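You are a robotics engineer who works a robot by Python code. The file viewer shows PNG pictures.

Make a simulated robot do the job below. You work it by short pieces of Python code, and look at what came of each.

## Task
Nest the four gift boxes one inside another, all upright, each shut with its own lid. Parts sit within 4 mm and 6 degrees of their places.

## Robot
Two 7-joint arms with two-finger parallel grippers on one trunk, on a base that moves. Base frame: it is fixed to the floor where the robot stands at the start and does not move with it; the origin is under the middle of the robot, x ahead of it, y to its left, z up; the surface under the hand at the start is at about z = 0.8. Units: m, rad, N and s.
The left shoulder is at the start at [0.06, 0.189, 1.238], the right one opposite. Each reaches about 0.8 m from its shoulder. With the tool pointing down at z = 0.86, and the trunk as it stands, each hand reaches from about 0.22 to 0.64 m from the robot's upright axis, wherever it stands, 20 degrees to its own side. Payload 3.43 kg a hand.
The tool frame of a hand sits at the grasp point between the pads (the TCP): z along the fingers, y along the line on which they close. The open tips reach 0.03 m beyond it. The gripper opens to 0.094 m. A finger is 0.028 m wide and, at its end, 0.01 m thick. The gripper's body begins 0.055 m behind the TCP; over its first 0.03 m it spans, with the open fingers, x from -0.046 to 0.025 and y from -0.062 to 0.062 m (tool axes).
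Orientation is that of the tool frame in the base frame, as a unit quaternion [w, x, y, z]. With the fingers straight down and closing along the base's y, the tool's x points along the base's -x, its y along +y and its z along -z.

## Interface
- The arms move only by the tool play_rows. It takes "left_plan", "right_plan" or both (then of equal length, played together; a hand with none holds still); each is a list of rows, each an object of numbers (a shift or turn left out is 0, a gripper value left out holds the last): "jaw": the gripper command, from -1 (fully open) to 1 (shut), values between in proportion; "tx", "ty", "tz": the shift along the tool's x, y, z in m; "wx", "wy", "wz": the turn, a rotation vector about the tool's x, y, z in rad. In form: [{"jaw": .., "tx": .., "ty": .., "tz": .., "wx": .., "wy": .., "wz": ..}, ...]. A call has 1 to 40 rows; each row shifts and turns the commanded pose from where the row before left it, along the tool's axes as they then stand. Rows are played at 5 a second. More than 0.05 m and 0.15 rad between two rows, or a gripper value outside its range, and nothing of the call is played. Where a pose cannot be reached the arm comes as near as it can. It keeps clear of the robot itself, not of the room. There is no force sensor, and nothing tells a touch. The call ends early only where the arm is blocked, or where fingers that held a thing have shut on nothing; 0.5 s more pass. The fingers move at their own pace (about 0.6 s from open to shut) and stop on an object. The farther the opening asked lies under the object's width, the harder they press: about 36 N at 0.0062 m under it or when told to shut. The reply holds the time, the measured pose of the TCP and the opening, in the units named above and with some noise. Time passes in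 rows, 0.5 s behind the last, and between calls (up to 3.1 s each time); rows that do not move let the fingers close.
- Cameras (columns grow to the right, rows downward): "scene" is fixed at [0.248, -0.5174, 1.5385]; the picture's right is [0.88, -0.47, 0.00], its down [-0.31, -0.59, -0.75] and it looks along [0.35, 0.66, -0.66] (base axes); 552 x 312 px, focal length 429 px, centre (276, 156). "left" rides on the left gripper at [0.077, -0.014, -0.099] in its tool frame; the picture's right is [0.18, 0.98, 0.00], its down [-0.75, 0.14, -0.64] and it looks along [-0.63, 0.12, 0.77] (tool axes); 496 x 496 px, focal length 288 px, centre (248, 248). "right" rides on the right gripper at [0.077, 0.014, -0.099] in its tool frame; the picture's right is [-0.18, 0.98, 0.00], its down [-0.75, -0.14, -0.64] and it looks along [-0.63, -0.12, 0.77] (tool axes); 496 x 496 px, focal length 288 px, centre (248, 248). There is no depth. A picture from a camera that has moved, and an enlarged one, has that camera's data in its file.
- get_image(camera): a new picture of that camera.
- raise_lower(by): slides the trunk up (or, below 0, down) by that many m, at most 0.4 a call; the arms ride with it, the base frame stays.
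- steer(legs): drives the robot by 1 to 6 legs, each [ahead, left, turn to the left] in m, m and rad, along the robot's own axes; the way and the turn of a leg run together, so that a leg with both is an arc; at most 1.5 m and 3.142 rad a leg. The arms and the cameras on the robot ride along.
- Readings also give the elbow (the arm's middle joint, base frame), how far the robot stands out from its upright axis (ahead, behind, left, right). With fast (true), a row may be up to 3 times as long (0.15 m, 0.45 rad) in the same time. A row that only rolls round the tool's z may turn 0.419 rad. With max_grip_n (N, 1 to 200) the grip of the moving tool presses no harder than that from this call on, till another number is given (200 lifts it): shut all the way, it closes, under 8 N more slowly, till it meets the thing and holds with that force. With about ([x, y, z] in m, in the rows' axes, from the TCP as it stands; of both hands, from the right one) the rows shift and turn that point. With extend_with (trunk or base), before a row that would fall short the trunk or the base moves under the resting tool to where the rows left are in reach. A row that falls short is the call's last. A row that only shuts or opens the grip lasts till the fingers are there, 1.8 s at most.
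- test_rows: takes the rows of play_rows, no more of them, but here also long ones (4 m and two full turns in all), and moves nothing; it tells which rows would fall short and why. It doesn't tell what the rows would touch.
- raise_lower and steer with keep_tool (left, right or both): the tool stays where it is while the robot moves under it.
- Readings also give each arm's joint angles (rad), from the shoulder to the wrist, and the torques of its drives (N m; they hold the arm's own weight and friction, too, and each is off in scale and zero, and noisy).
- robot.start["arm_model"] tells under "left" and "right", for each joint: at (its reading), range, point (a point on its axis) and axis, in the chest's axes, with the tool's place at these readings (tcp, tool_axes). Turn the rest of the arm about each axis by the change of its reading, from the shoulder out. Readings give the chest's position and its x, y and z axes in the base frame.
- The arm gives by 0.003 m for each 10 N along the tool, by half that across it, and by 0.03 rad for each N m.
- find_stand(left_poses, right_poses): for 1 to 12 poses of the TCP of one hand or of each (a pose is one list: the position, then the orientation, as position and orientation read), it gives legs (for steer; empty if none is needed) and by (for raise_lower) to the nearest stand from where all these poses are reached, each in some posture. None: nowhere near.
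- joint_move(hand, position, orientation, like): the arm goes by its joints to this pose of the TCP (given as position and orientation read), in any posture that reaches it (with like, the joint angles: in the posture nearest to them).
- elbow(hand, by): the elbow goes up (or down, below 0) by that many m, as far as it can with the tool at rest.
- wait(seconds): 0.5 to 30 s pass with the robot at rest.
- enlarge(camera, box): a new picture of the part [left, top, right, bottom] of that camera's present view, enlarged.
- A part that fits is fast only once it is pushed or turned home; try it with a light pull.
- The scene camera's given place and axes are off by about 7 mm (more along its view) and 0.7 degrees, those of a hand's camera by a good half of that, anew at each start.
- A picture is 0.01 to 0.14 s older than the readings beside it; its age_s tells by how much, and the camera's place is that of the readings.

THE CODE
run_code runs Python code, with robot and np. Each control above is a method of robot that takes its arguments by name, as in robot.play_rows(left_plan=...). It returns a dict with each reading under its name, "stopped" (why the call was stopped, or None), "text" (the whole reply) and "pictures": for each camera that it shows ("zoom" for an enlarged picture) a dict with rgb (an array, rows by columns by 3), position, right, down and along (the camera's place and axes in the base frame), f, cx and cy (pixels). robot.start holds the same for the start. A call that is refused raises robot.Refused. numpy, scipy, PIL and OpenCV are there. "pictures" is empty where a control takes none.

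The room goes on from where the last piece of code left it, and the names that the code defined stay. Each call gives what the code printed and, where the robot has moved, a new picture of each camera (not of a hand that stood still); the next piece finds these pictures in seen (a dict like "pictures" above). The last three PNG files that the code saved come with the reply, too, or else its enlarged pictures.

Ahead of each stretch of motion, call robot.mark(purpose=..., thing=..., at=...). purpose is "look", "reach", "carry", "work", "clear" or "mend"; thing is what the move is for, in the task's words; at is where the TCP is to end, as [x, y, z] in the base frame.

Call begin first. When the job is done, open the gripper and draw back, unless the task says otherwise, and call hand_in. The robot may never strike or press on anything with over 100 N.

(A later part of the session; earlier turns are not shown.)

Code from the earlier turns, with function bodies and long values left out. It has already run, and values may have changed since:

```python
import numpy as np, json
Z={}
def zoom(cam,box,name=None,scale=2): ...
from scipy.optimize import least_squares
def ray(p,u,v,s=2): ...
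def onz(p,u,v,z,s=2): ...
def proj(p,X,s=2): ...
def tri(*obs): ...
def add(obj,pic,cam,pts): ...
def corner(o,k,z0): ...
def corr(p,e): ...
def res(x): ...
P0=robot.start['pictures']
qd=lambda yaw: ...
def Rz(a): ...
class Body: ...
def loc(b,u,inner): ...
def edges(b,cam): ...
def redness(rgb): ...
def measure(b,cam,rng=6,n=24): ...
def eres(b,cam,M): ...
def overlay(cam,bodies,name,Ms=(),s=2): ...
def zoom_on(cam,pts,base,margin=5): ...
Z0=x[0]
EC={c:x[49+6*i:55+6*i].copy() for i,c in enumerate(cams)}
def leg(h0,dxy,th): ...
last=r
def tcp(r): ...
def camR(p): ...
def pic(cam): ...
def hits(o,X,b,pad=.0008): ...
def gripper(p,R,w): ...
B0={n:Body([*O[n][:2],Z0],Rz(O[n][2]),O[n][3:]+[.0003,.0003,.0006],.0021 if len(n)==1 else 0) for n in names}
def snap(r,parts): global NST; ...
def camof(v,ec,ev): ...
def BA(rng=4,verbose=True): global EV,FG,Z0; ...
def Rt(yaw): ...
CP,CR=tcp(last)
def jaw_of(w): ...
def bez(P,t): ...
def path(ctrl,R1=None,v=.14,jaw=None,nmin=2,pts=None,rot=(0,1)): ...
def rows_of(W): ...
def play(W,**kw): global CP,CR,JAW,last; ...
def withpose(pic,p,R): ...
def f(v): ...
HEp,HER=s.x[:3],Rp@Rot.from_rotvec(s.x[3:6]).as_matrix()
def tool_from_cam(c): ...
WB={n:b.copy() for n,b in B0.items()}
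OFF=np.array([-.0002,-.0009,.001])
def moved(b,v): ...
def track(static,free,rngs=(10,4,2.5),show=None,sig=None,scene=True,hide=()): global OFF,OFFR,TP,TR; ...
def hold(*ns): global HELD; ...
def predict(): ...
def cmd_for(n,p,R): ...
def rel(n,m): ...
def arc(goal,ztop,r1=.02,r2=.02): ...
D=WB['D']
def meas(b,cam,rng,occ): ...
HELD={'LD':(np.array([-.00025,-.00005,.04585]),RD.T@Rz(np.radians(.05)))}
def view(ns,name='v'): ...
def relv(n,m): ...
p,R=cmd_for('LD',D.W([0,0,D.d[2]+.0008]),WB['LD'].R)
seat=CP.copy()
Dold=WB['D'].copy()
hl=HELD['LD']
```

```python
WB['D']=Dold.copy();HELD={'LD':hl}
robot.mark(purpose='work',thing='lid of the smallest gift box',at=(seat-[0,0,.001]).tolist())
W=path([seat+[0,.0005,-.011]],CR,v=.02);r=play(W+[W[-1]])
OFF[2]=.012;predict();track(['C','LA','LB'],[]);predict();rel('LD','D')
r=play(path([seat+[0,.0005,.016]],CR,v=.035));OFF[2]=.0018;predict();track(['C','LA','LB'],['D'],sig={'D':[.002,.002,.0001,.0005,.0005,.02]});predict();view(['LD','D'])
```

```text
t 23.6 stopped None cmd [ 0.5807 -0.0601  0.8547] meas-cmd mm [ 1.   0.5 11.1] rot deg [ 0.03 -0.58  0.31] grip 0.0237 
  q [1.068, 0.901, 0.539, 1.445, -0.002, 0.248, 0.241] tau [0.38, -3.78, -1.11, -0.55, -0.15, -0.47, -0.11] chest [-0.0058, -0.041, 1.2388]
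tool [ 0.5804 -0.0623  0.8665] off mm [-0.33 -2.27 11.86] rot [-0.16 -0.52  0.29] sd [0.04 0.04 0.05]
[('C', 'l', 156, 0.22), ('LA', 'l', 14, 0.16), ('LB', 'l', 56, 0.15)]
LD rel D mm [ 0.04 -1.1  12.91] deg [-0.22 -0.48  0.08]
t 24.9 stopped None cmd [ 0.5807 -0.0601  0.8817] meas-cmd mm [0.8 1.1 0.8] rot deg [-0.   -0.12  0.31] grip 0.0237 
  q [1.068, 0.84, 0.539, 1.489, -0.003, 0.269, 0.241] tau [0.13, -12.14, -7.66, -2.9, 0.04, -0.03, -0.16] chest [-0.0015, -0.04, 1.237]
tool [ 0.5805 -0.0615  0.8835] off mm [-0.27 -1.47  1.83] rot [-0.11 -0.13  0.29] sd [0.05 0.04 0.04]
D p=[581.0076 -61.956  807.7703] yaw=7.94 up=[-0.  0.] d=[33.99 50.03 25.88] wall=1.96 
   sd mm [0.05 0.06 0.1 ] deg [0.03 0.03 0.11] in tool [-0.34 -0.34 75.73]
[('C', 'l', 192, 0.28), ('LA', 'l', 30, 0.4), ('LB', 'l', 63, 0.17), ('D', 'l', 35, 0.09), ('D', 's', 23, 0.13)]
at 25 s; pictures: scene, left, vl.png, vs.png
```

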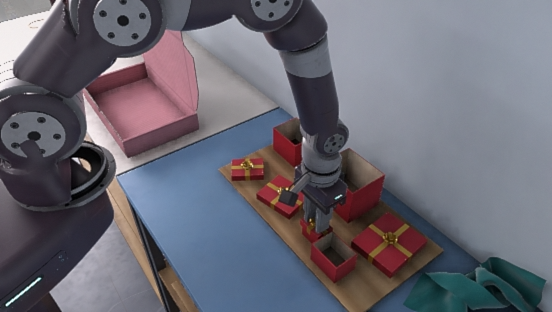

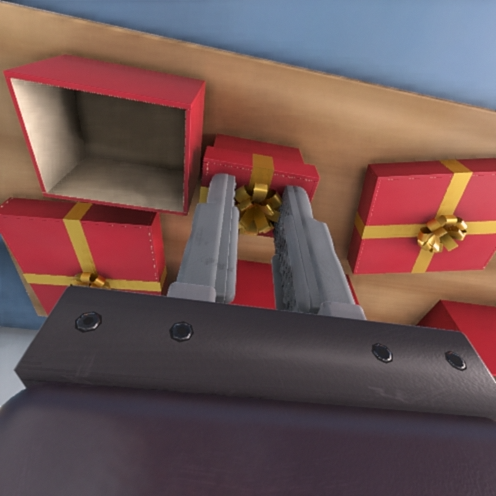

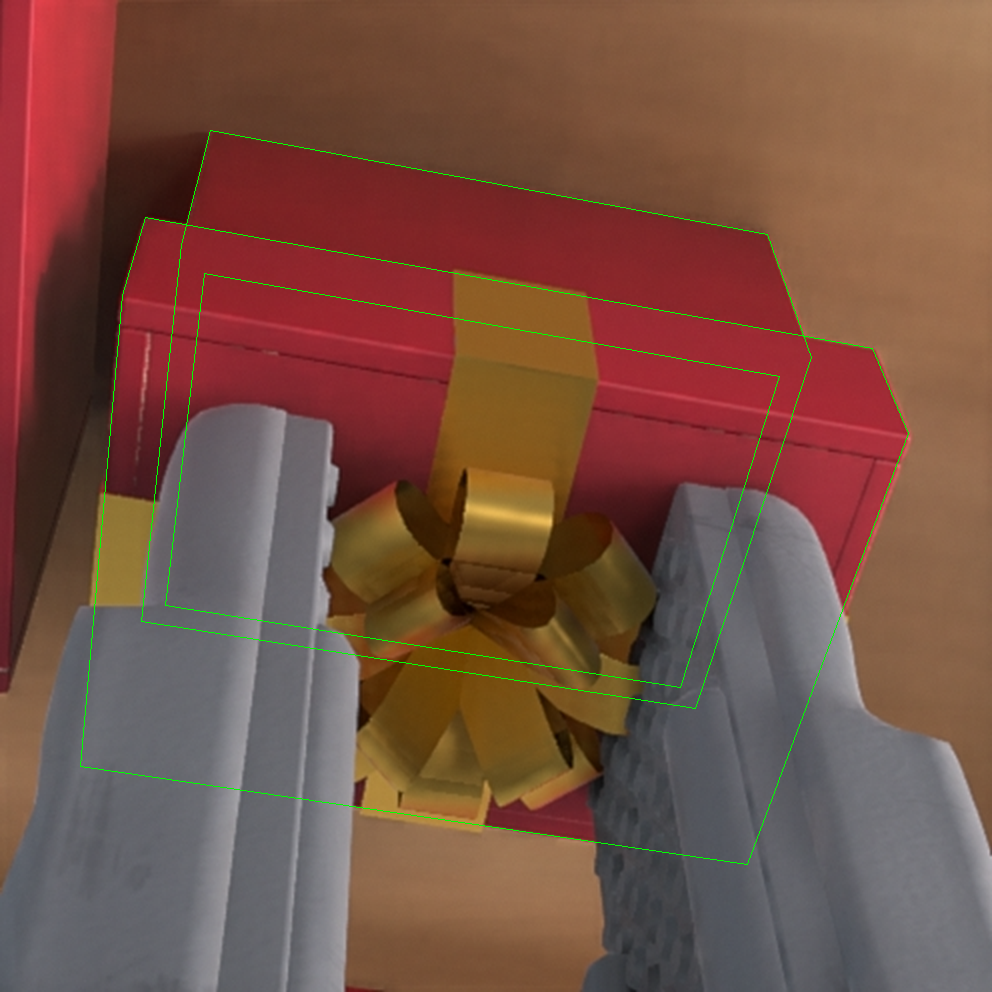

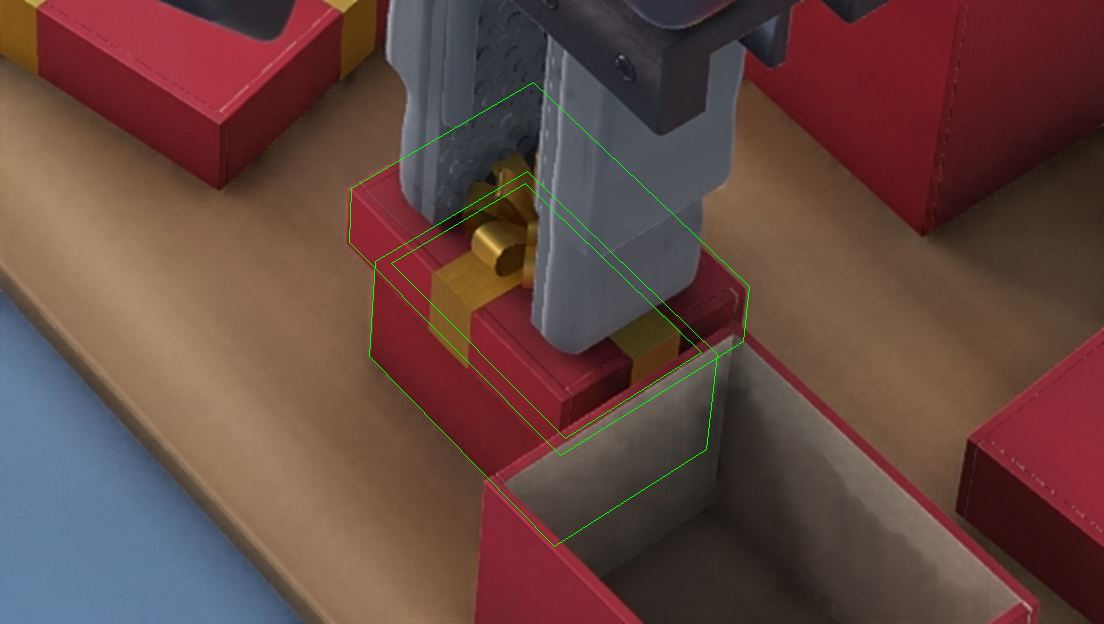

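```python
c=withpose(Z['f2'],HEp,HER)
for uv in[(365,137),(422,146),(520,185),(620,350),(660,415),(775,460),(920,700),(990,790)]:
    o,d=ray(c,*uv);print(uv,[((o+d*(xx-o[0])/d[0])[1:]-[.047,.03]).round(4) for xx in(.014,.010)])
dest=B0['LD'];OFF[:]=[0,-.001,.0013]
p,R=cmd_for('LD',dest.p+[0,0,.0002],WB['LD'].R)
robot.mark(purpose='mend',thing='lid of the smallest gift box',at=p.tolist())
W=path(None,R,v=.06,pts=arc(p,CP[2]+.013,.012,.02));print(np.array([w[0]-p for w in W]))
r=play(W);predict();track(['C','D','LA','LB'],[]);predict();print(WB['LD'])
```

```text
(365, 137) [array([ 0.0007, -0.0002]), array([0.0049, 0.008 ])]
(422, 146) [array([ 0.0044, -0.0001]), array([0.0088, 0.0081])]
(520, 185) [array([ 0.0097, -0.0031]), array([0.0145, 0.0049])]
(620, 350) [array([ 0.0094, -0.0204]), array([ 0.0141, -0.0135])]
(660, 415) [array([ 0.0093, -0.0264]), array([ 0.0141, -0.0199])]
(775, 460) [array([ 0.0147, -0.029 ]), array([ 0.0198, -0.0227])]
(920, 700) [array([ 0.0137, -0.0474]), array([ 0.0187, -0.0422])]
(990, 790) [array([ 0.0142, -0.0531]), array([ 0.0193, -0.0483])]
[[-0.0465 -0.0107  0.0329]
 [-0.0397 -0.0092  0.0397]
 [-0.0261 -0.006   0.0421]
 [-0.0105 -0.0024  0.04  ]
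 [-0.0006 -0.0001  0.0281]
 [ 0.      0.      0.0139]
 [ 0.      0.      0.0038]
 [ 0.      0.      0.    ]]
t 26.8 stopped None cmd [ 0.6276 -0.0493  0.8525] meas-cmd mm [1.1 0.8 1.3] rot deg [-0.   -0.12  0.42] grip 0.0237 
  q [1.105, 1.037, 0.449, 1.265, -0.002, 0.386, 0.204] tau [-0.25, -14.38, -8.12, -3.28, -0.03, -0.01, -0.09] chest [-0.0013, -0.0399, 1.237]
tool [ 0.6278 -0.0503  0.8548] off mm [ 0.22 -1.02  2.28] rot [-0.04 -0.13  0.3 ] sd [0.03 0.03 0.06]
[('C', 'l', 64, 0.25), ('D', 'l', 161, 0.12), ('LA', 'l', 23, 0.14), ('LB', 'l', 40, 0.09)]
p=[628.1347 -50.3211 808.9534] yaw=7.96 up=[-0.12  0.03] d=[40.01 55.95 14.33] wall=0.00
at 27 s; pictures: scene, left, 188_zoom.png, 189_zoom.png, 190_zoom.png
```

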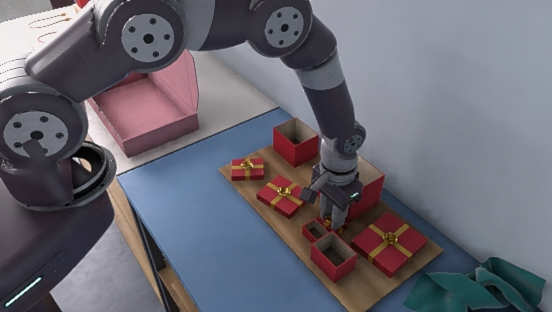

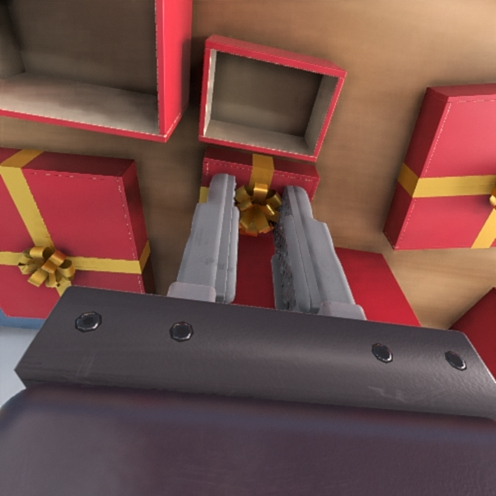

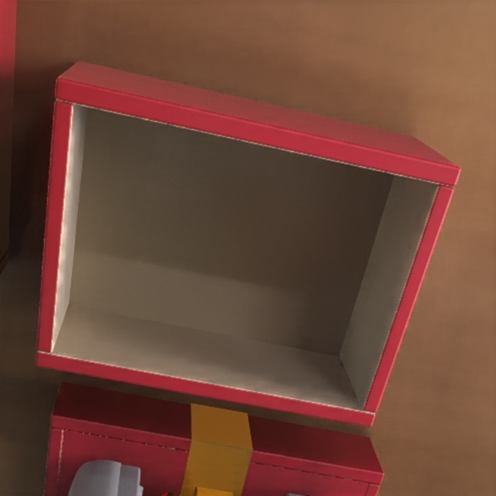

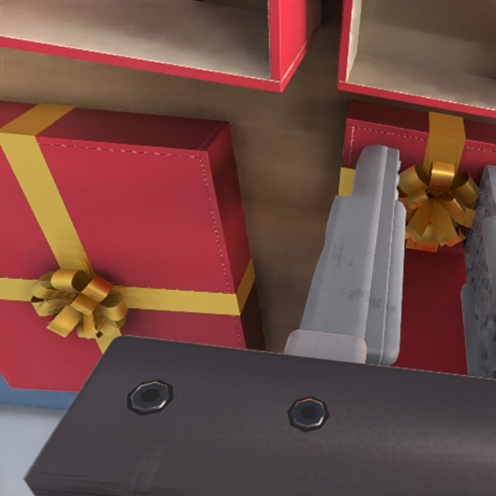

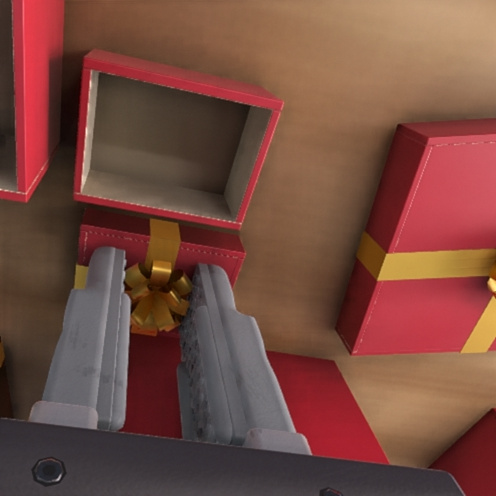

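```python
robot.mark(purpose='clear',thing='lid of the smallest gift box',at=(CP-[0,0,.0012]).tolist())
q=CP-[0,0,.0012]
r=play([(q,CR,None),(q,CR,jaw_of(.040))]);HELD={};WB['LD'].p[2]=Z0;WB['LD'].R=Rz(WB['LD'].yaw())
b=WB['B'];OFF[:]=[0,-.001,.002];g=b.W([0,0,b.d[2]-.018+.03])-OFF;Rg=Rt(b.yaw()-np.radians(.25))
W=path(None,Rg,v=.14,pts=arc(g,.958,.035,.025),jaw=jaw_of(.050));t=robot.test_rows(left_plan=rows_of(W))['text'];print(len(W),t)
assert r['left_grip_width']>.036 and 'every row' in t
robot.mark(purpose='reach',thing='second-largest gift box',at=g.tolist())
r=play(W);track(['B','LB','LC','A'],[]);print('tool rel B',(TP-b.p)@b.R*1000);view(['B'])
```

```text
t 27.4 stopped None cmd [ 0.6276 -0.0493  0.8513] meas-cmd mm [0.9 1.4 1.4] rot deg [ 0.11 -0.   -0.04] grip 0.0396 
  q [1.105, 1.044, 0.447, 1.26, -0.003, 0.391, 0.199] tau [-0.21, -14.02, -7.99, -3.31, -0.02, -0.05, -0.11] chest [-0.0014, -0.0399, 1.237]
15 every row is in reach
t 30.8 stopped None cmd [0.6785 0.1933 0.8879] meas-cmd mm [0.3 1.7 1.4] rot deg [-0.11 -0.12 -0.21] grip 0.0486 
  q [1.588, 1.279, 0.204, 0.873, 0.003, 0.785, -0.291] tau [0.37, -16.69, -9.31, -4.45, -0.01, -0.11, -0.17] chest [-0.0019, -0.0399, 1.2366]
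tool [0.6791 0.1936 0.8903] off mm [0.64 0.29 2.4 ] rot [-0.08 -0.   -0.11] sd [0.04 0.04 0.06]
[('B', 'l', 168, 0.16), ('A', 'l', 26, 0.13)]
tool rel B [ 0.8151  1.1916 82.4968]
at 31 s; pictures: scene, left, vl.png, vs.png
```

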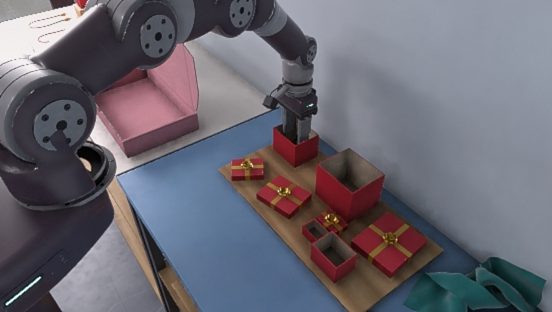

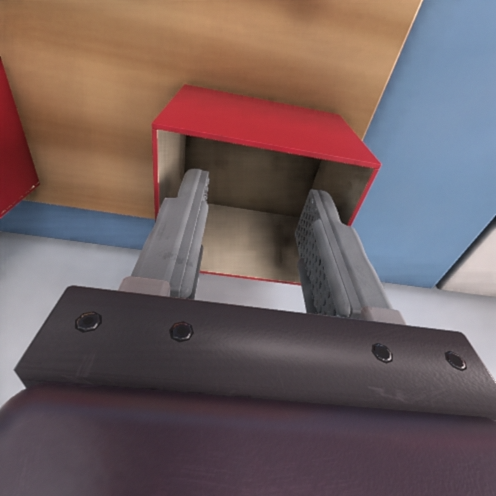

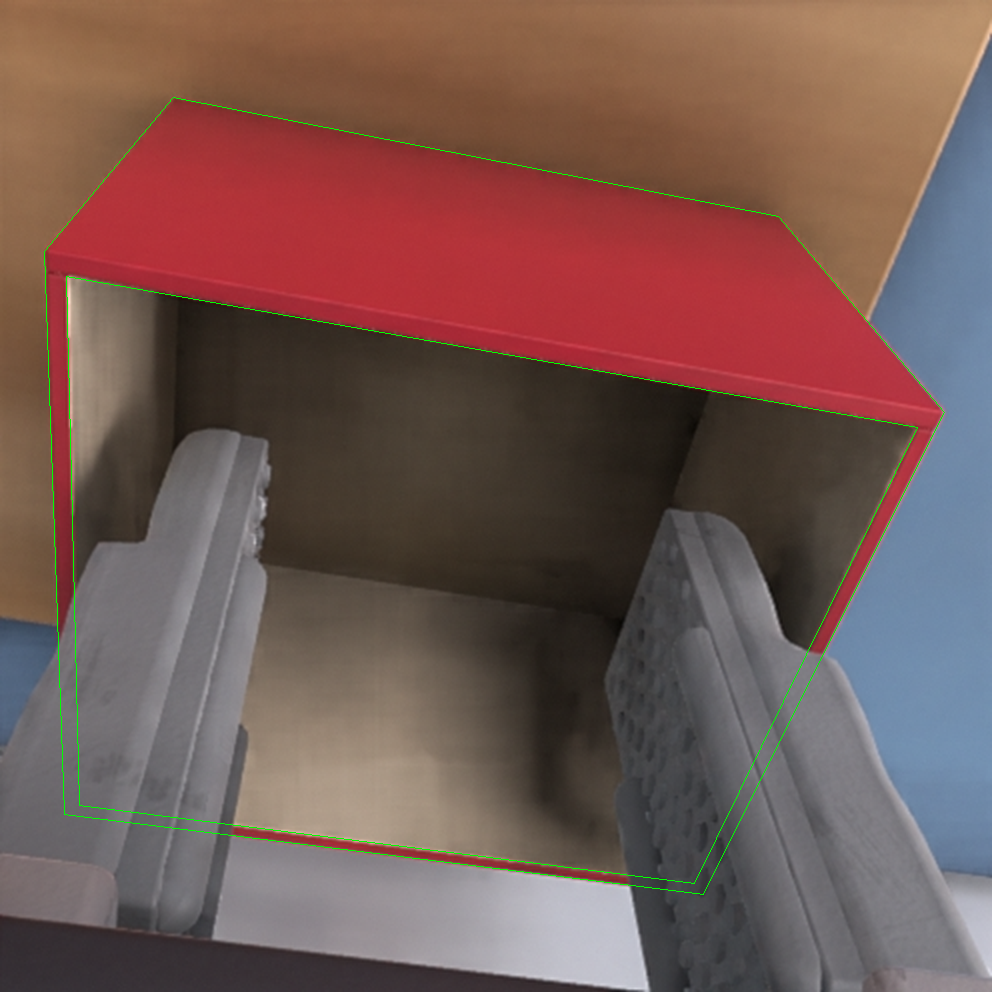

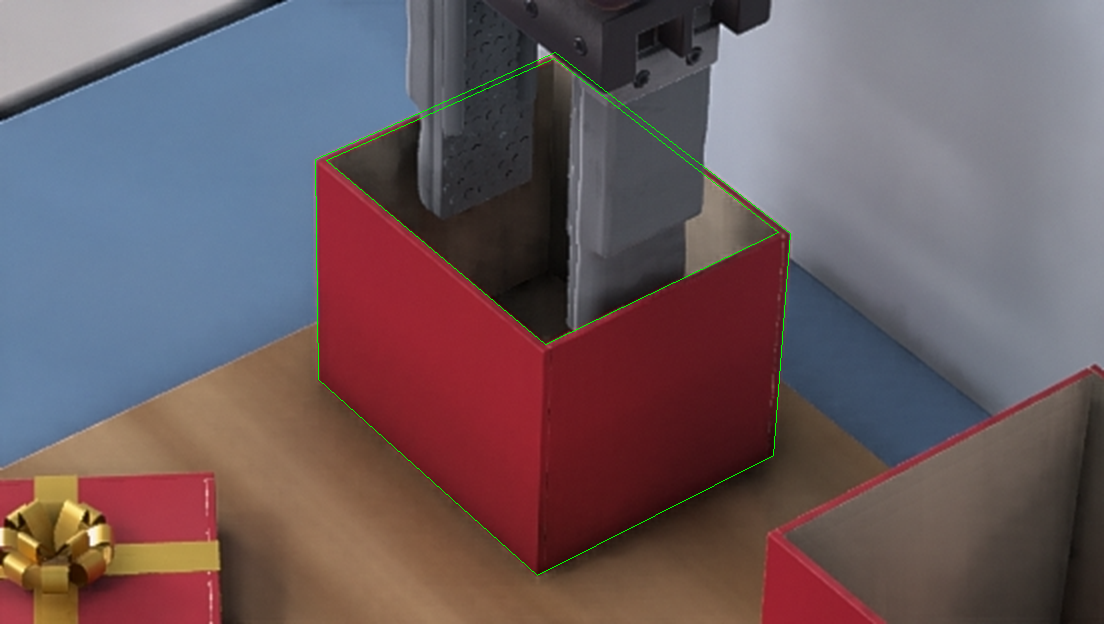

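```python
r=play([(CP,CR,jaw_of(.0695))],max_grip_n=20)
FLAT=[.002,.002,.0005,.005,.005,.02]
track(['A'],['B'],sig={'B':FLAT},show=['B'])
```

```text
t 32.0 stopped None cmd [0.6785 0.1933 0.8879] meas-cmd mm [-0.3  1.5  0.7] rot deg [-0.11 -0.12 -0.09] grip 0.0659 
  q [1.587, 1.281, 0.204, 0.871, 0.002, 0.785, -0.286] tau [-0.45, -16.11, -9.39, -4.74, -0.03, -0.08, -0.11] chest [-0.0021, -0.0399, 1.2366]
tool [0.6793 0.1931 0.89  ] off mm [ 0.78 -0.19  2.17] rot [-0.05  0.17 -0.14] sd [0.13 0.22 0.18]
B p=[678.808  192.5388 808.2185] yaw=7.91 up=[0.1  0.49] d=[73.91 90.12 70.1 ] wall=1.96 
   sd mm [0.13 0.14 0.18] deg [0.11 0.09 0.09] in tool [ 0.27 -0.5  81.83]
[('A', 'l', 26, 0.07), ('B', 'l', 161, 0.18), ('B', 's', 133, 0.13)]
at 32 s; pictures: scene, left, t_left.png, t_scene.png
```

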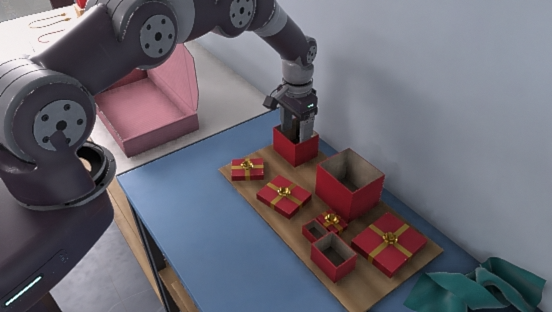

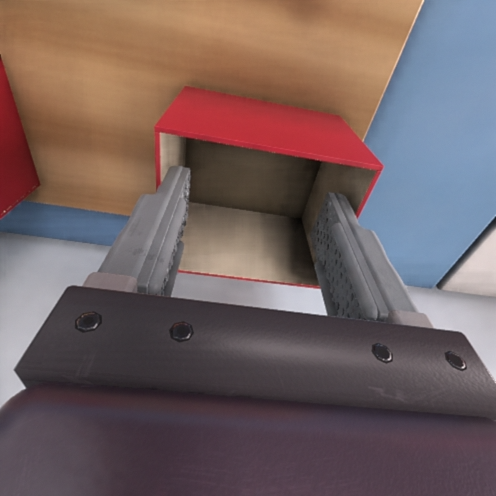

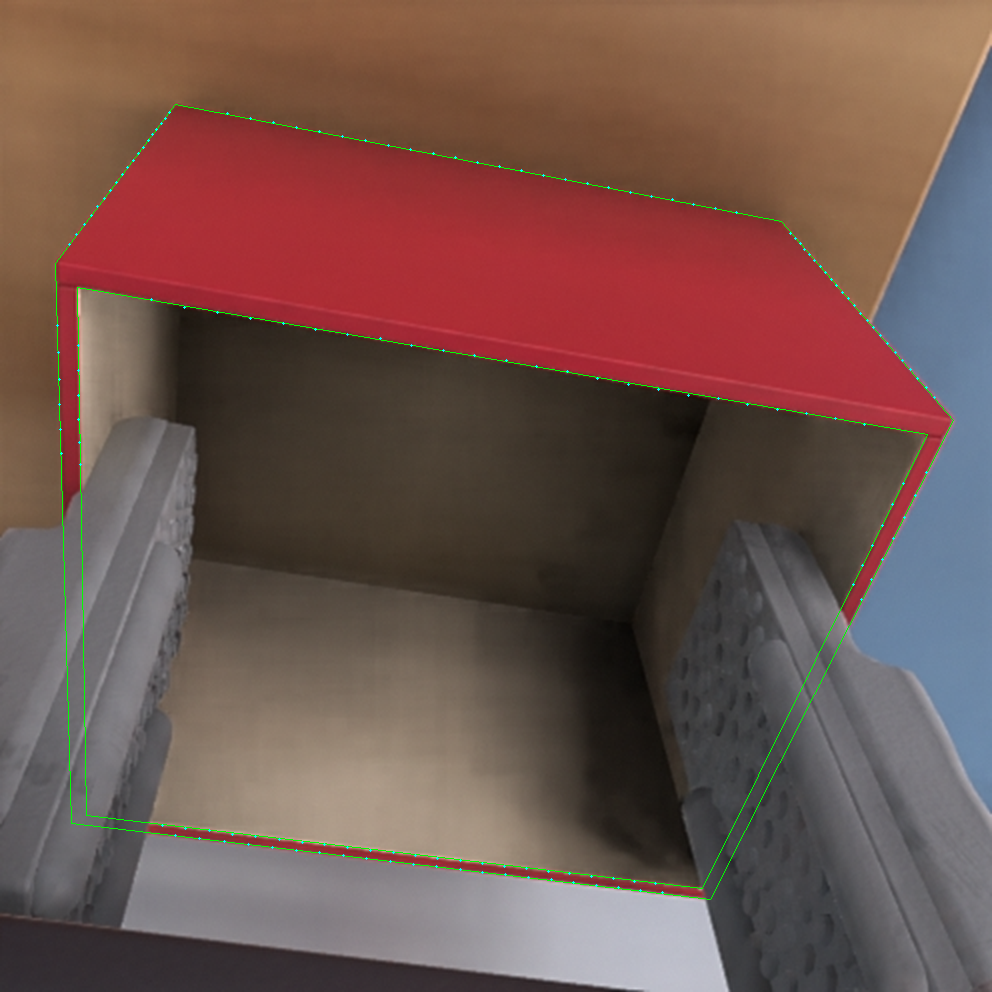

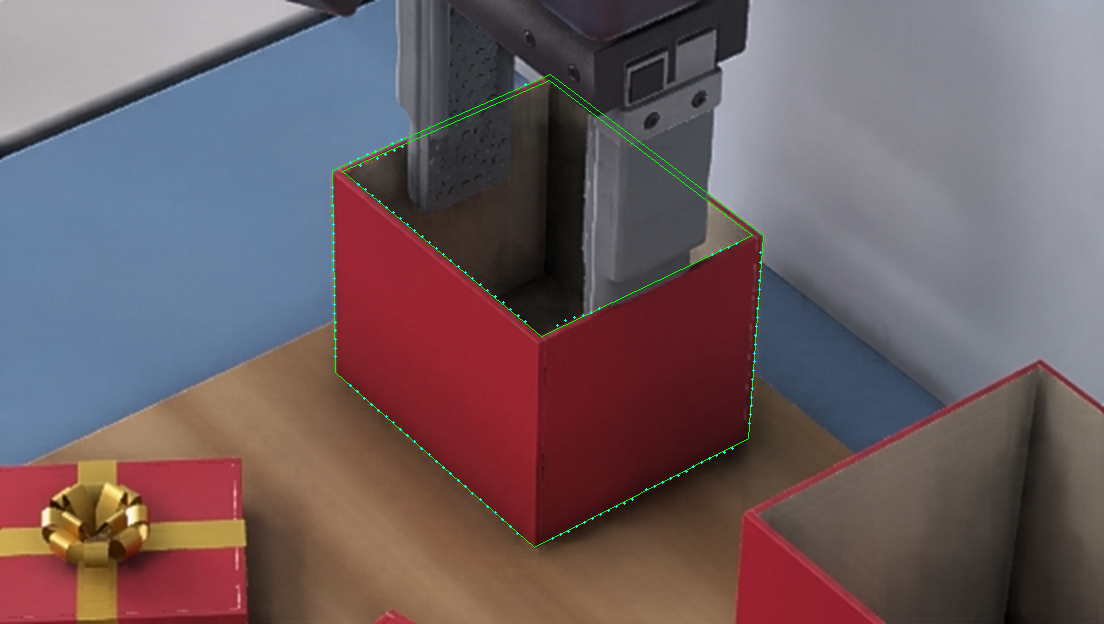

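```python
hold('B');A=WB['A'];pf,Rf=cmd_for('B',A.W([0,0,.002]),A.R)
robot.mark(purpose='carry',thing='second-largest gift box',at=pf.tolist())
r=play(path([CP+[0,0,.012]],CR,v=.03));predict();track(['A'],['B'],show=['B'])
if WB['B'].p[2]>Z0+.009 and len(meas(WB['B'],corr(zoom_on('scene',WB['B'].corners(),corr(P0['scene'],EC['scene'])),EC['scene']),2,[]))>100:
    hold('B');p,R=cmd_for('B',A.W([0,0,A.d[2]+.008]),A.R)
    r=play(path(None,R,v=.11,pts=arc(p,p[2]+.018,.07,.018)));predict();track(['A','LA','LB'],['B'],show=['B','A']);hold('B');rel('B','A')
```

```text
t 32.9 stopped None cmd [0.6785 0.1933 0.8999] meas-cmd mm [-0.5  0.4 -0.1] rot deg [-0.11 -0.01 -0.21] grip 0.0659 
  q [1.587, 1.241, 0.211, 0.901, 0.003, 0.787, -0.288] tau [0.07, -16.06, -9.92, -5.04, -0.04, -0.01, -0.14] chest [-0.002, -0.0399, 1.2366]
tool [0.6785 0.1921 0.9009] off mm [-0.  -1.2  1. ] rot [-0.19  0.23 -0.09] sd [0.14 0.24 0.2 ]
B p=[677.884  191.2671 819.0576] yaw=7.93 up=[0.2  0.68] d=[73.91 90.12 70.1 ] wall=1.96 
   sd mm [0.13 0.15 0.2 ] deg [0.12 0.09 0.09] in tool [ 0.33 -0.55 81.82]
[('A', 'l', 37, 0.07), ('B', 'l', 161, 0.2), ('B', 's', 130, 0.19)]
t 36.6 stopped None cmd [ 0.7007 -0.0011  0.9889] meas-cmd mm [-0.7  1.3  3.4] rot deg [ 0.03 -0.1  -0.  ] grip 0.0659 
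  q [1.204, 0.913, 0.279, 1.15, -0.016, 0.794, 0.108] tau [-0.11, -15.49, -9.4, -4.65, -0.02, -0.09, -0.09] chest [-0.0004, -0.0393, 1.2376]
tool [ 0.7011 -0.0014  0.9923] off mm [ 0.37 -0.31  3.34] rot [-0.23  0.15  0.08] sd [0.09 0.12 0.14]
B p=[700.5892  -1.7402 910.6147] yaw=7.85 up=[0.14 0.25] d=[73.91 90.12 70.1 ] wall=1.96 
   sd mm [0.07 0.12 0.14] deg [0.12 0.06 0.07] in tool [ 0.69 -0.85 81.65]
[('A', 'l', 86, 0.46), ('LA', 'l', 46, 0.34), ('LB', 'l', 28, 0.44), ('B', 'l', 158, 0.31), ('B', 's', 130, 0.25)]
B rel A mm [  0.24   0.46 102.84] deg [-0.23  0.17  0.01]
at 37 s; pictures: scene, left, t_left.png, t_scene.png
```

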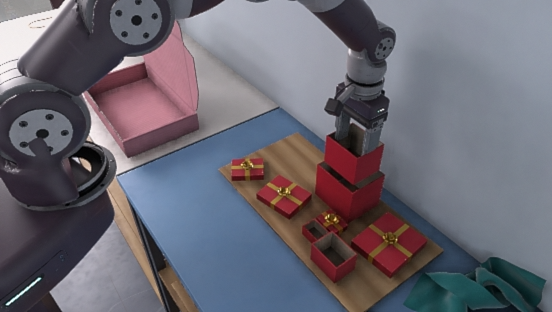

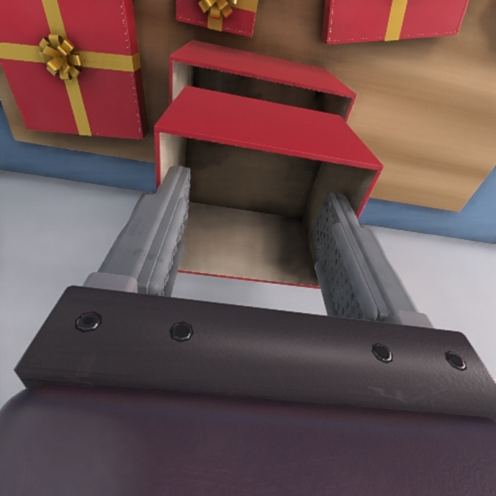

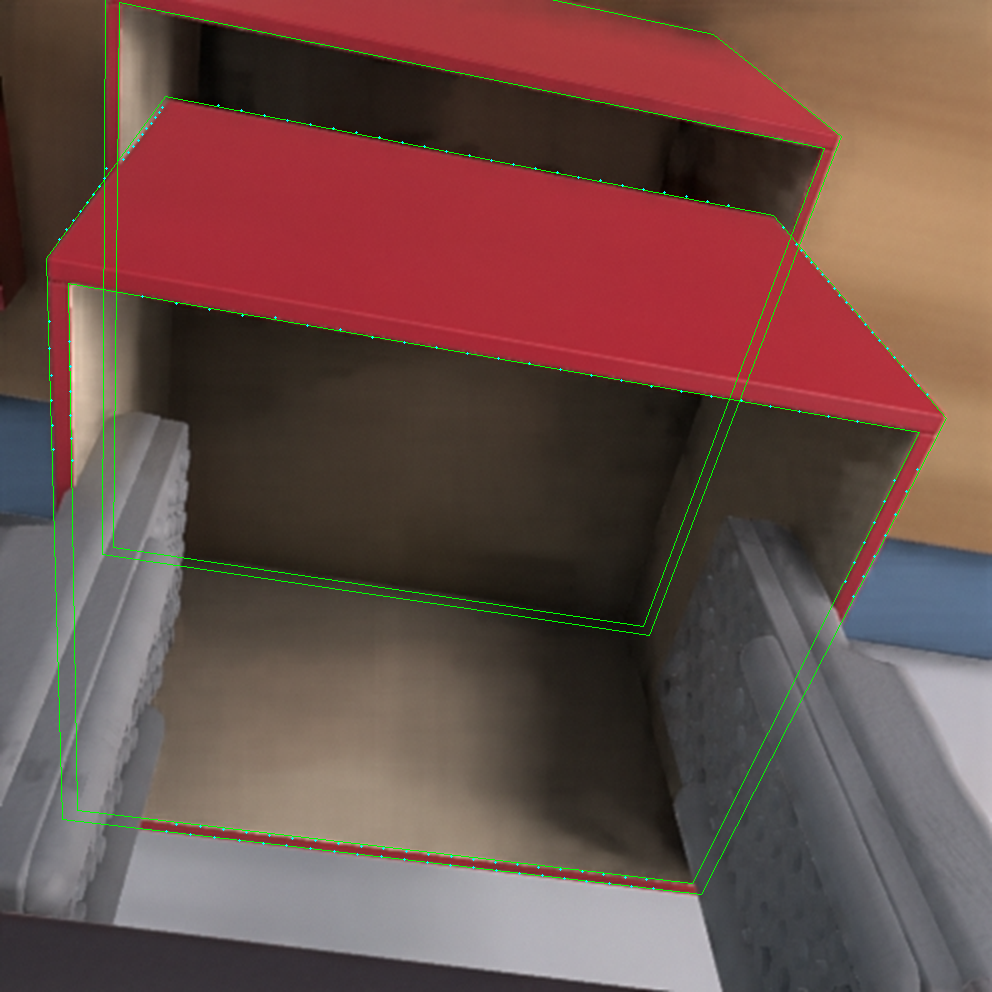

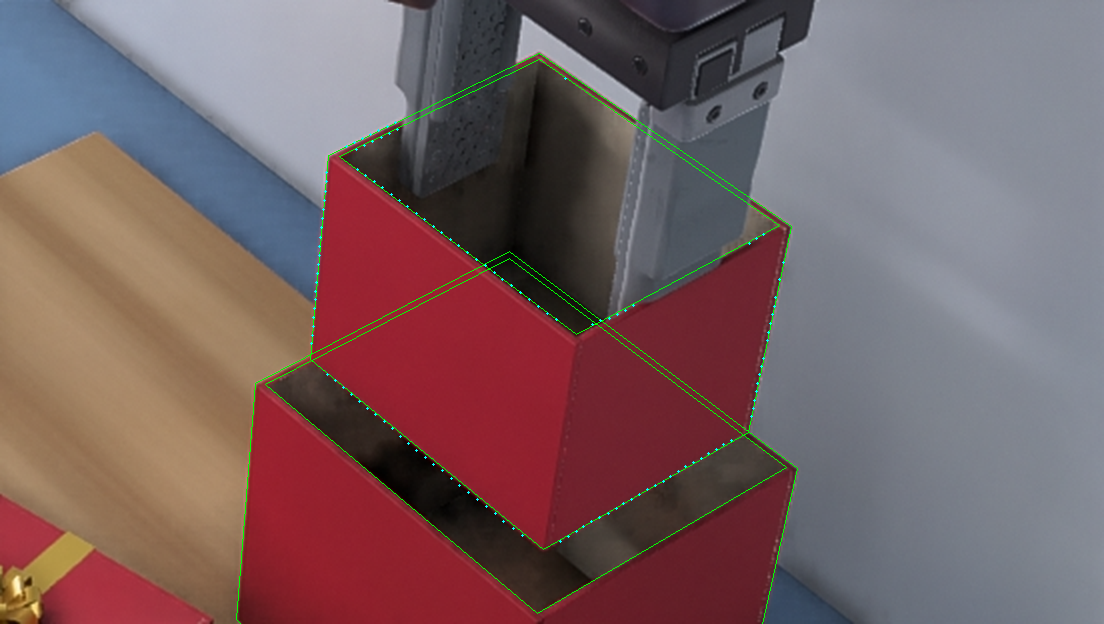

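```python
OFF[:]=[.0003,-.0005,.0024];p,R=cmd_for('B',A.W([0,0,.0035]),WB['B'].R)
r=play(path([p],CR,v=.06));predict();track(['A','LA'],['B'],show=['B','A']);hold('B');rel('B','A')
```

```text
t 38.7 stopped None cmd [ 0.7006 -0.0014  0.8905] meas-cmd mm [0.7 1.3 0.5] rot deg [ 0.02  0.01 -0.  ] grip 0.0659 
  q [1.204, 1.155, 0.297, 1.005, -0.019, 0.679, 0.112] tau [-0.27, -16.12, -9.28, -4.58, -0.03, -0.15, -0.15] chest [-0.0004, -0.0393, 1.2376]
tool [ 0.7011 -0.0019  0.8935] off mm [ 0.49 -0.48  2.92] rot [ 0.01 -0.03  0.02] sd [0.05 0.05 0.07]
B p=[700.7933  -1.8692 812.2377] yaw=7.86 up=[-0.22 -0.11] d=[73.91 90.12 70.1 ] wall=1.96 
   sd mm [0.18 0.35 0.14] deg [0.29 0.11 0.17] in tool [ 0.75 -0.83 81.21]
[('A', 'l', 115, 0.13), ('LA', 'l', 21, 0.45), ('B', 'l', 94, 0.29), ('B', 's', 14, 0.66)]
B rel A mm [0.43 0.31 4.46] deg [ 0.08 -0.24  0.02]
at 39 s; pictures: scene, left, t_left.png, t_scene.png
```

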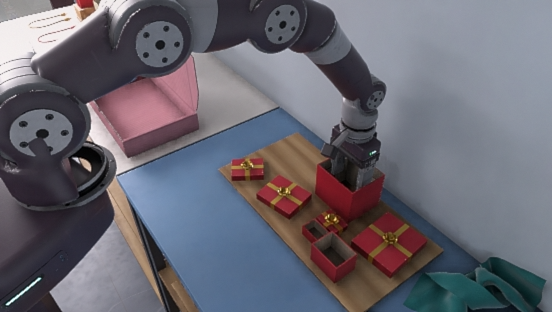

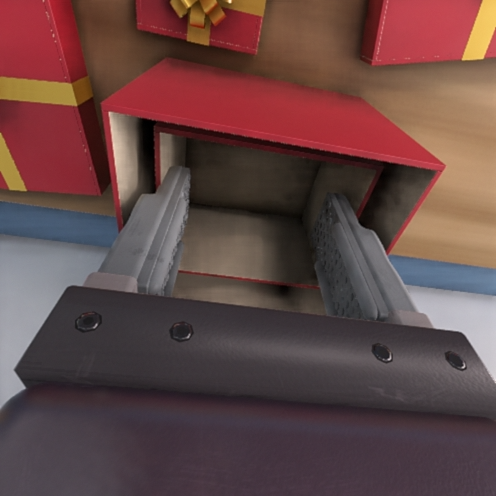

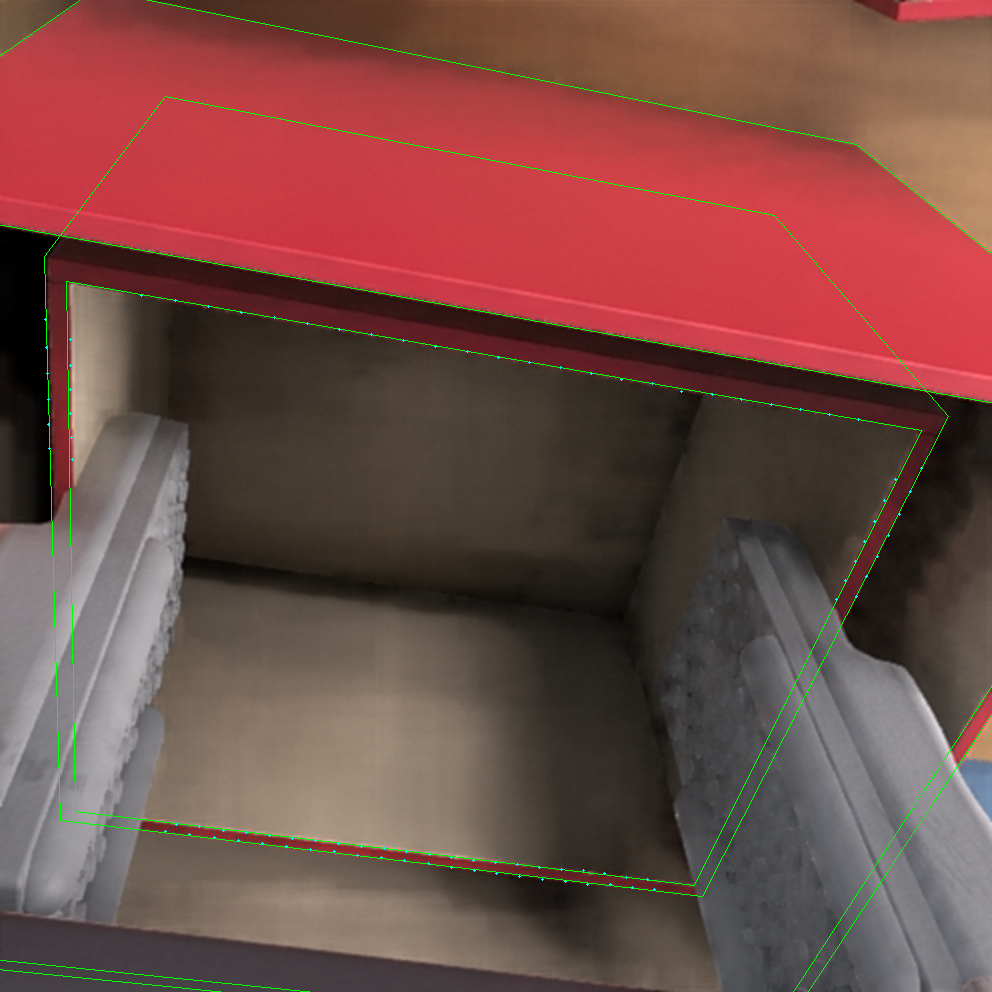

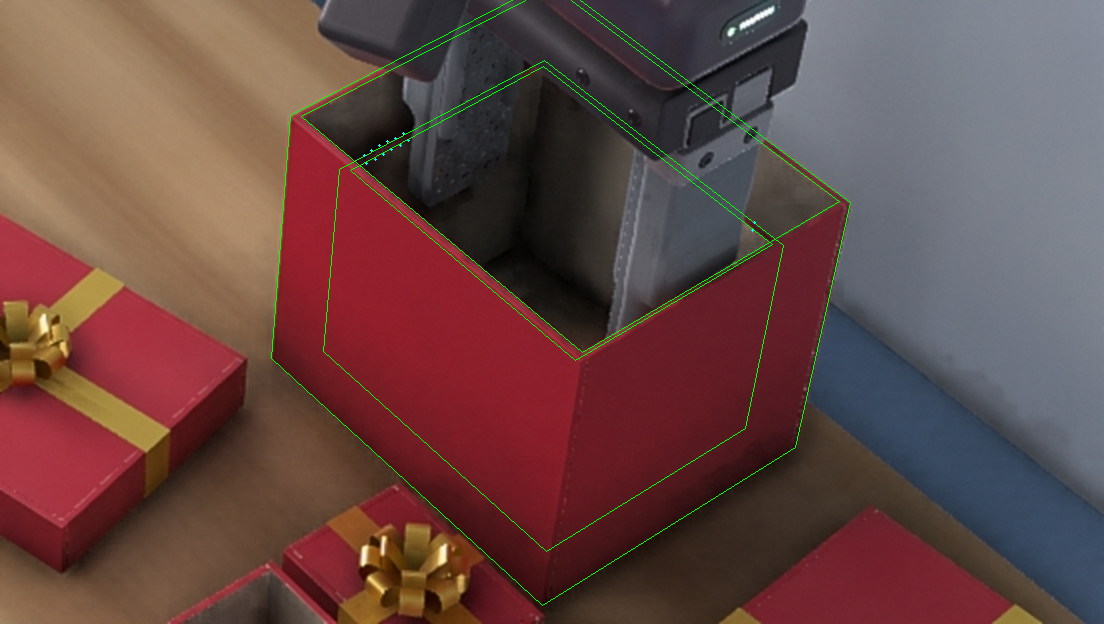

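```python
q=CP+[-.0003,0,-.0025]
r=play([(q,CR,None),(q,CR,None)])
robot.mark(purpose='clear',thing='second-largest gift box',at=q.tolist())
r=play([(q,CR,jaw_of(.052))]);predict();HELD={}
track(['A','LA'],['B'],sig={'B':[.002,.002,.001,.005,.005,.02]},scene=False);rel('B','A')
b=WB['C'];OFF[:]=[-.0002,-.001,.0018];g=b.W([0,0,b.d[2]-.018+.03])-OFF;Rg=Rt(b.yaw()-np.radians(.1))
W=path(None,Rg,v=.14,pts=arc(g,.962,.025,.04),jaw=jaw_of(.031));t=robot.test_rows(left_plan=rows_of(W))['text'];print(len(W),t)
assert r['left_grip_width']<.058 and 'every row' in t and abs(relv('B','A')[:2]).max()<.002
robot.mark(purpose='reach',thing='third-largest gift box',at=g.tolist())
r=play(W);track(['C','D','LA'],[]);print('tool rel C',(TP-b.p)@b.R*1000);view(['C'])
```

```text
t 39.2 stopped None cmd [ 0.7003 -0.0014  0.888 ] meas-cmd mm [0.7 1.2 2.6] rot deg [-0.19 -0.23  0.22] grip 0.0659 
  q [1.204, 1.155, 0.298, 1.005, -0.016, 0.674, 0.11] tau [-0.37, -13.39, -7.88, -3.65, 0.02, 0.22, -0.16] chest [-0.0026, -0.0397, 1.239]
t 40.0 stopped None cmd [ 0.7003 -0.0014  0.888 ] meas-cmd mm [-0.   0.4  2. ] rot deg [-0.11  0.24  0.11] grip 0.0522 
  q [1.204, 1.159, 0.297, 1.004, -0.016, 0.679, 0.112] tau [0.22, -15.42, -9.33, -4.78, -0.06, -0.02, -0.15] chest [-0.0022, -0.0399, 1.2389]
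tool [ 0.6998 -0.0029  0.8912] off mm [-0.51 -1.41  3.19] rot [-0.02  0.07  0.05] sd [0.05 0.05 0.07]
B p=[701.1375  -1.7667 811.2407] yaw=7.83 up=[-0.17 -0.06] d=[73.91 90.12 70.1 ] wall=1.96 
   sd mm [0.17 0.29 0.14] deg [0.23 0.11 0.18] in tool [-1.17  0.01 79.99]
[('A', 'l', 131, 0.17), ('LA', 'l', 21, 0.49), ('B', 'l', 89, 0.33)]
B rel A mm [0.78 0.36 3.47] deg [ 0.04 -0.18 -0.01]
12 every row is in reach
t 42.8 stopped None cmd [ 0.5755 -0.1312  0.8661] meas-cmd mm [-0.5  1.  -0.2] rot deg [-0.01  0.11  0.05] grip 0.0311 
  q [0.89, 0.887, 0.572, 1.393, -0.005, 0.293, 0.435] tau [-0.37, -13.24, -7.81, -3.04, 0.0, -0.07, -0.1] chest [-0.0018, -0.0396, 1.2371]
tool [ 0.5743 -0.132   0.8672] off mm [-1.23 -0.84  1.14] rot [-0.05  0.08 -0.05] sd [0.03 0.03 0.06]
[('C', 'l', 142, 0.25), ('D', 'l', 123, 0.19), ('LA', 'l', 24, 0.15)]
tool rel C [-0.9961  0.3179 59.4643]
at 43 s; pictures: scene, left, vl.png, vs.png
```

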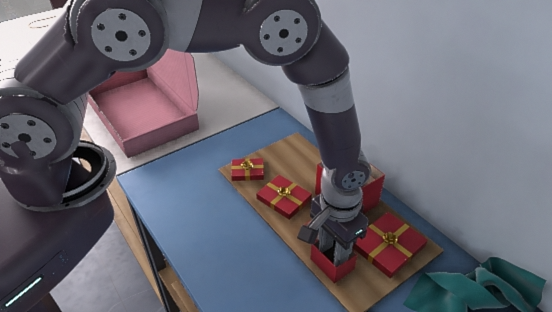

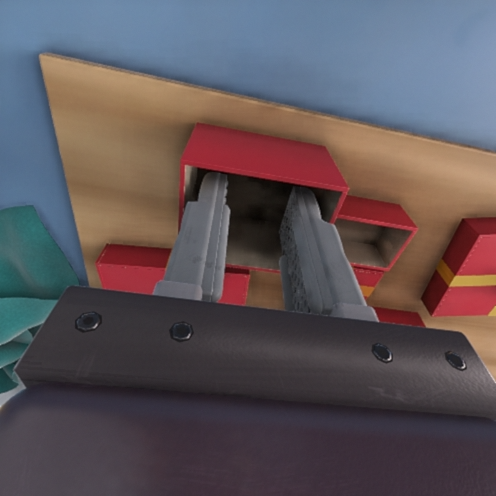

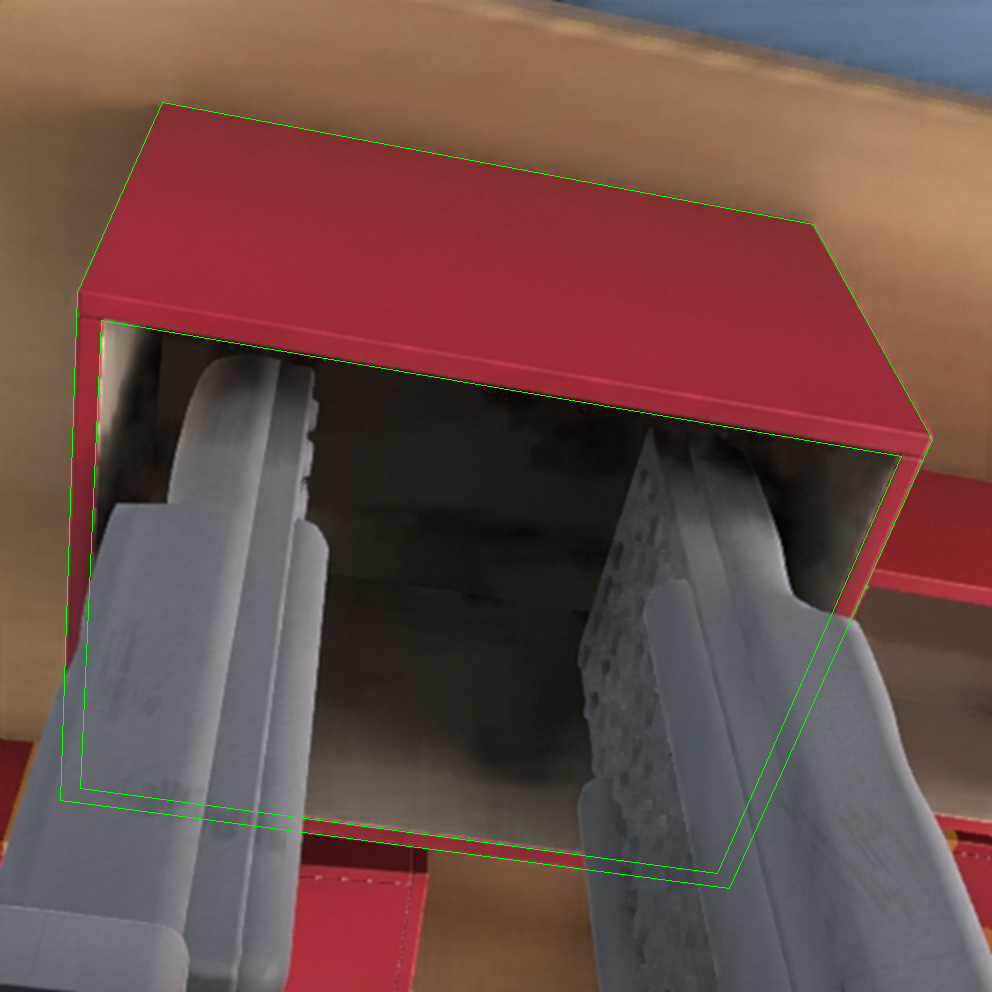

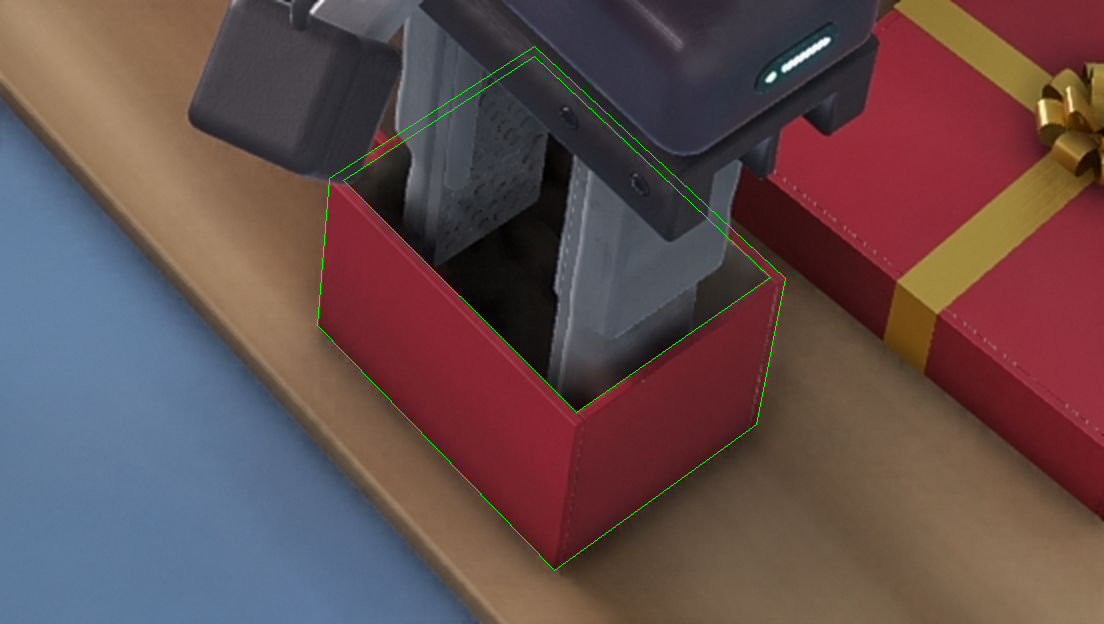

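```python
def scene_fit(n,sig):
    cam=corr(zoom_on('scene',WB[n].corners(),corr(P0['scene'],EC['scene'])),EC['scene']);b0=WB[n];b=b0
    for rng in(5,2.5):
        M=meas(b,cam,rng,[o for k,o in WB.items() if k!=n]+gripper(TP,TR,last['left_grip_width']))
        s=least_squares(lambda v:np.r_[eres(moved(b0,v),cam,M)/.6,v/sig],np.zeros(6),loss='soft_l1',x_scale=.001);b=moved(b0,s.x)
    print('scene fit',n,b,len(M),np.median(abs(eres(b,cam,M))).round(2));overlay(cam,[b],'sf',[M]);return b
WB['B'].p[2]=Z0+.003;WB['B'].R=Rz(WB['B'].yaw());PL=np.array([.003,.003,.00002,.0002,.0002,.03])
scene_fit('B',PL)
r=play([(CP,CR,jaw_of(.0495))]);track(['D','LA'],['C'],sig={'C':FLAT});hold('C')
assert .043<r['left_grip_width']<.0475
pf,Rf=cmd_for('C',A.W([0,0,.006]),A.R)
robot.mark(purpose='carry',thing='third-largest gift box',at=pf.tolist())
OFF[:]=[.0003,-.0005,.003];p,R=cmd_for('C',A.W([0,0,A.d[2]+.005]),A.R)
r=play(path(None,R,v=.12,pts=arc(p,p[2]+.02,.07,.02)));predict();track(['A','LA','LB'],['C'],show=['C','B']);hold('C');rel('C','A');rel('C','B')
```

```text
scene fit B p=[701.328   -1.7402 810.7754] yaw=7.88 up=[-0.  0.] d=[73.91 90.12 70.1 ] wall=1.96 7 0.28
t 43.4 stopped None cmd [ 0.5755 -0.1312  0.8661] meas-cmd mm [-0.1  0.9 -0.2] rot deg [0.1  0.24 0.05] grip 0.0461 
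  q [0.89, 0.888, 0.571, 1.389, -0.005, 0.295, 0.435] tau [0.0, -12.88, -7.49, -2.63, -0.11, -0.07, -0.06] chest [-0.0019, -0.0397, 1.2371]
tool [ 0.5748 -0.1322  0.8673] off mm [-0.7  -1.03  1.19] rot [-0.03  0.2  -0.03] sd [0.06 0.09 0.09]
C p=[ 575.4033 -132.1696  807.7042] yaw=8.75 up=[0.16 0.15] d=[53.99 70.22 48.13] wall=1.96 
   sd mm [0.05 0.08 0.11] deg [0.1  0.08 0.08] in tool [-0.77 -0.07 59.59]
[('D', 'l', 112, 0.28), ('LA', 'l', 19, 0.09), ('C', 'l', 130, 0.14), ('C', 's', 103, 0.13)]
t 46.2 stopped None cmd [ 0.6994 -0.0019  0.9617] meas-cmd mm [0.1 1.5 2.2] rot deg [-0.02 -0.06 -0.08] grip 0.0461 
  q [1.208, 0.96, 0.312, 1.112, -0.002, 0.752, 0.098] tau [-0.52, -15.06, -9.67, -4.77, -0.08, -0.08, -0.08] chest [-0.0016, -0.0392, 1.2371]
tool [ 0.6993 -0.0027  0.9648] off mm [-0.08 -0.83  3.11] rot [-0.09 -0.18 -0.13] sd [0.08 0.07 0.09]
C p=[700.0782  -2.3953 905.2724] yaw=7.92 up=[-0.05 -0.21] d=[53.99 70.22 48.13] wall=1.96 
   sd mm [0.07 0.08 0.1 ] deg [0.12 0.06 0.09] in tool [-0.47  0.2  59.54]
[('A', 'l', 125, 0.33), ('LA', 'l', 42, 0.37), ('LB', 'l', 28, 1.3), ('C', 'l', 137, 0.21), ('C', 's', 125, 0.43)]
C rel A mm [-0.35 -0.12 97.5 ] deg [ 0.2  -0.08  0.08]
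C rel B mm [-1.14 -0.48 94.5 ] deg [ 0.2  -0.08  0.1 ]
at 46 s; pictures: scene, left, sf.png, t_left.png, t_scene.png
```

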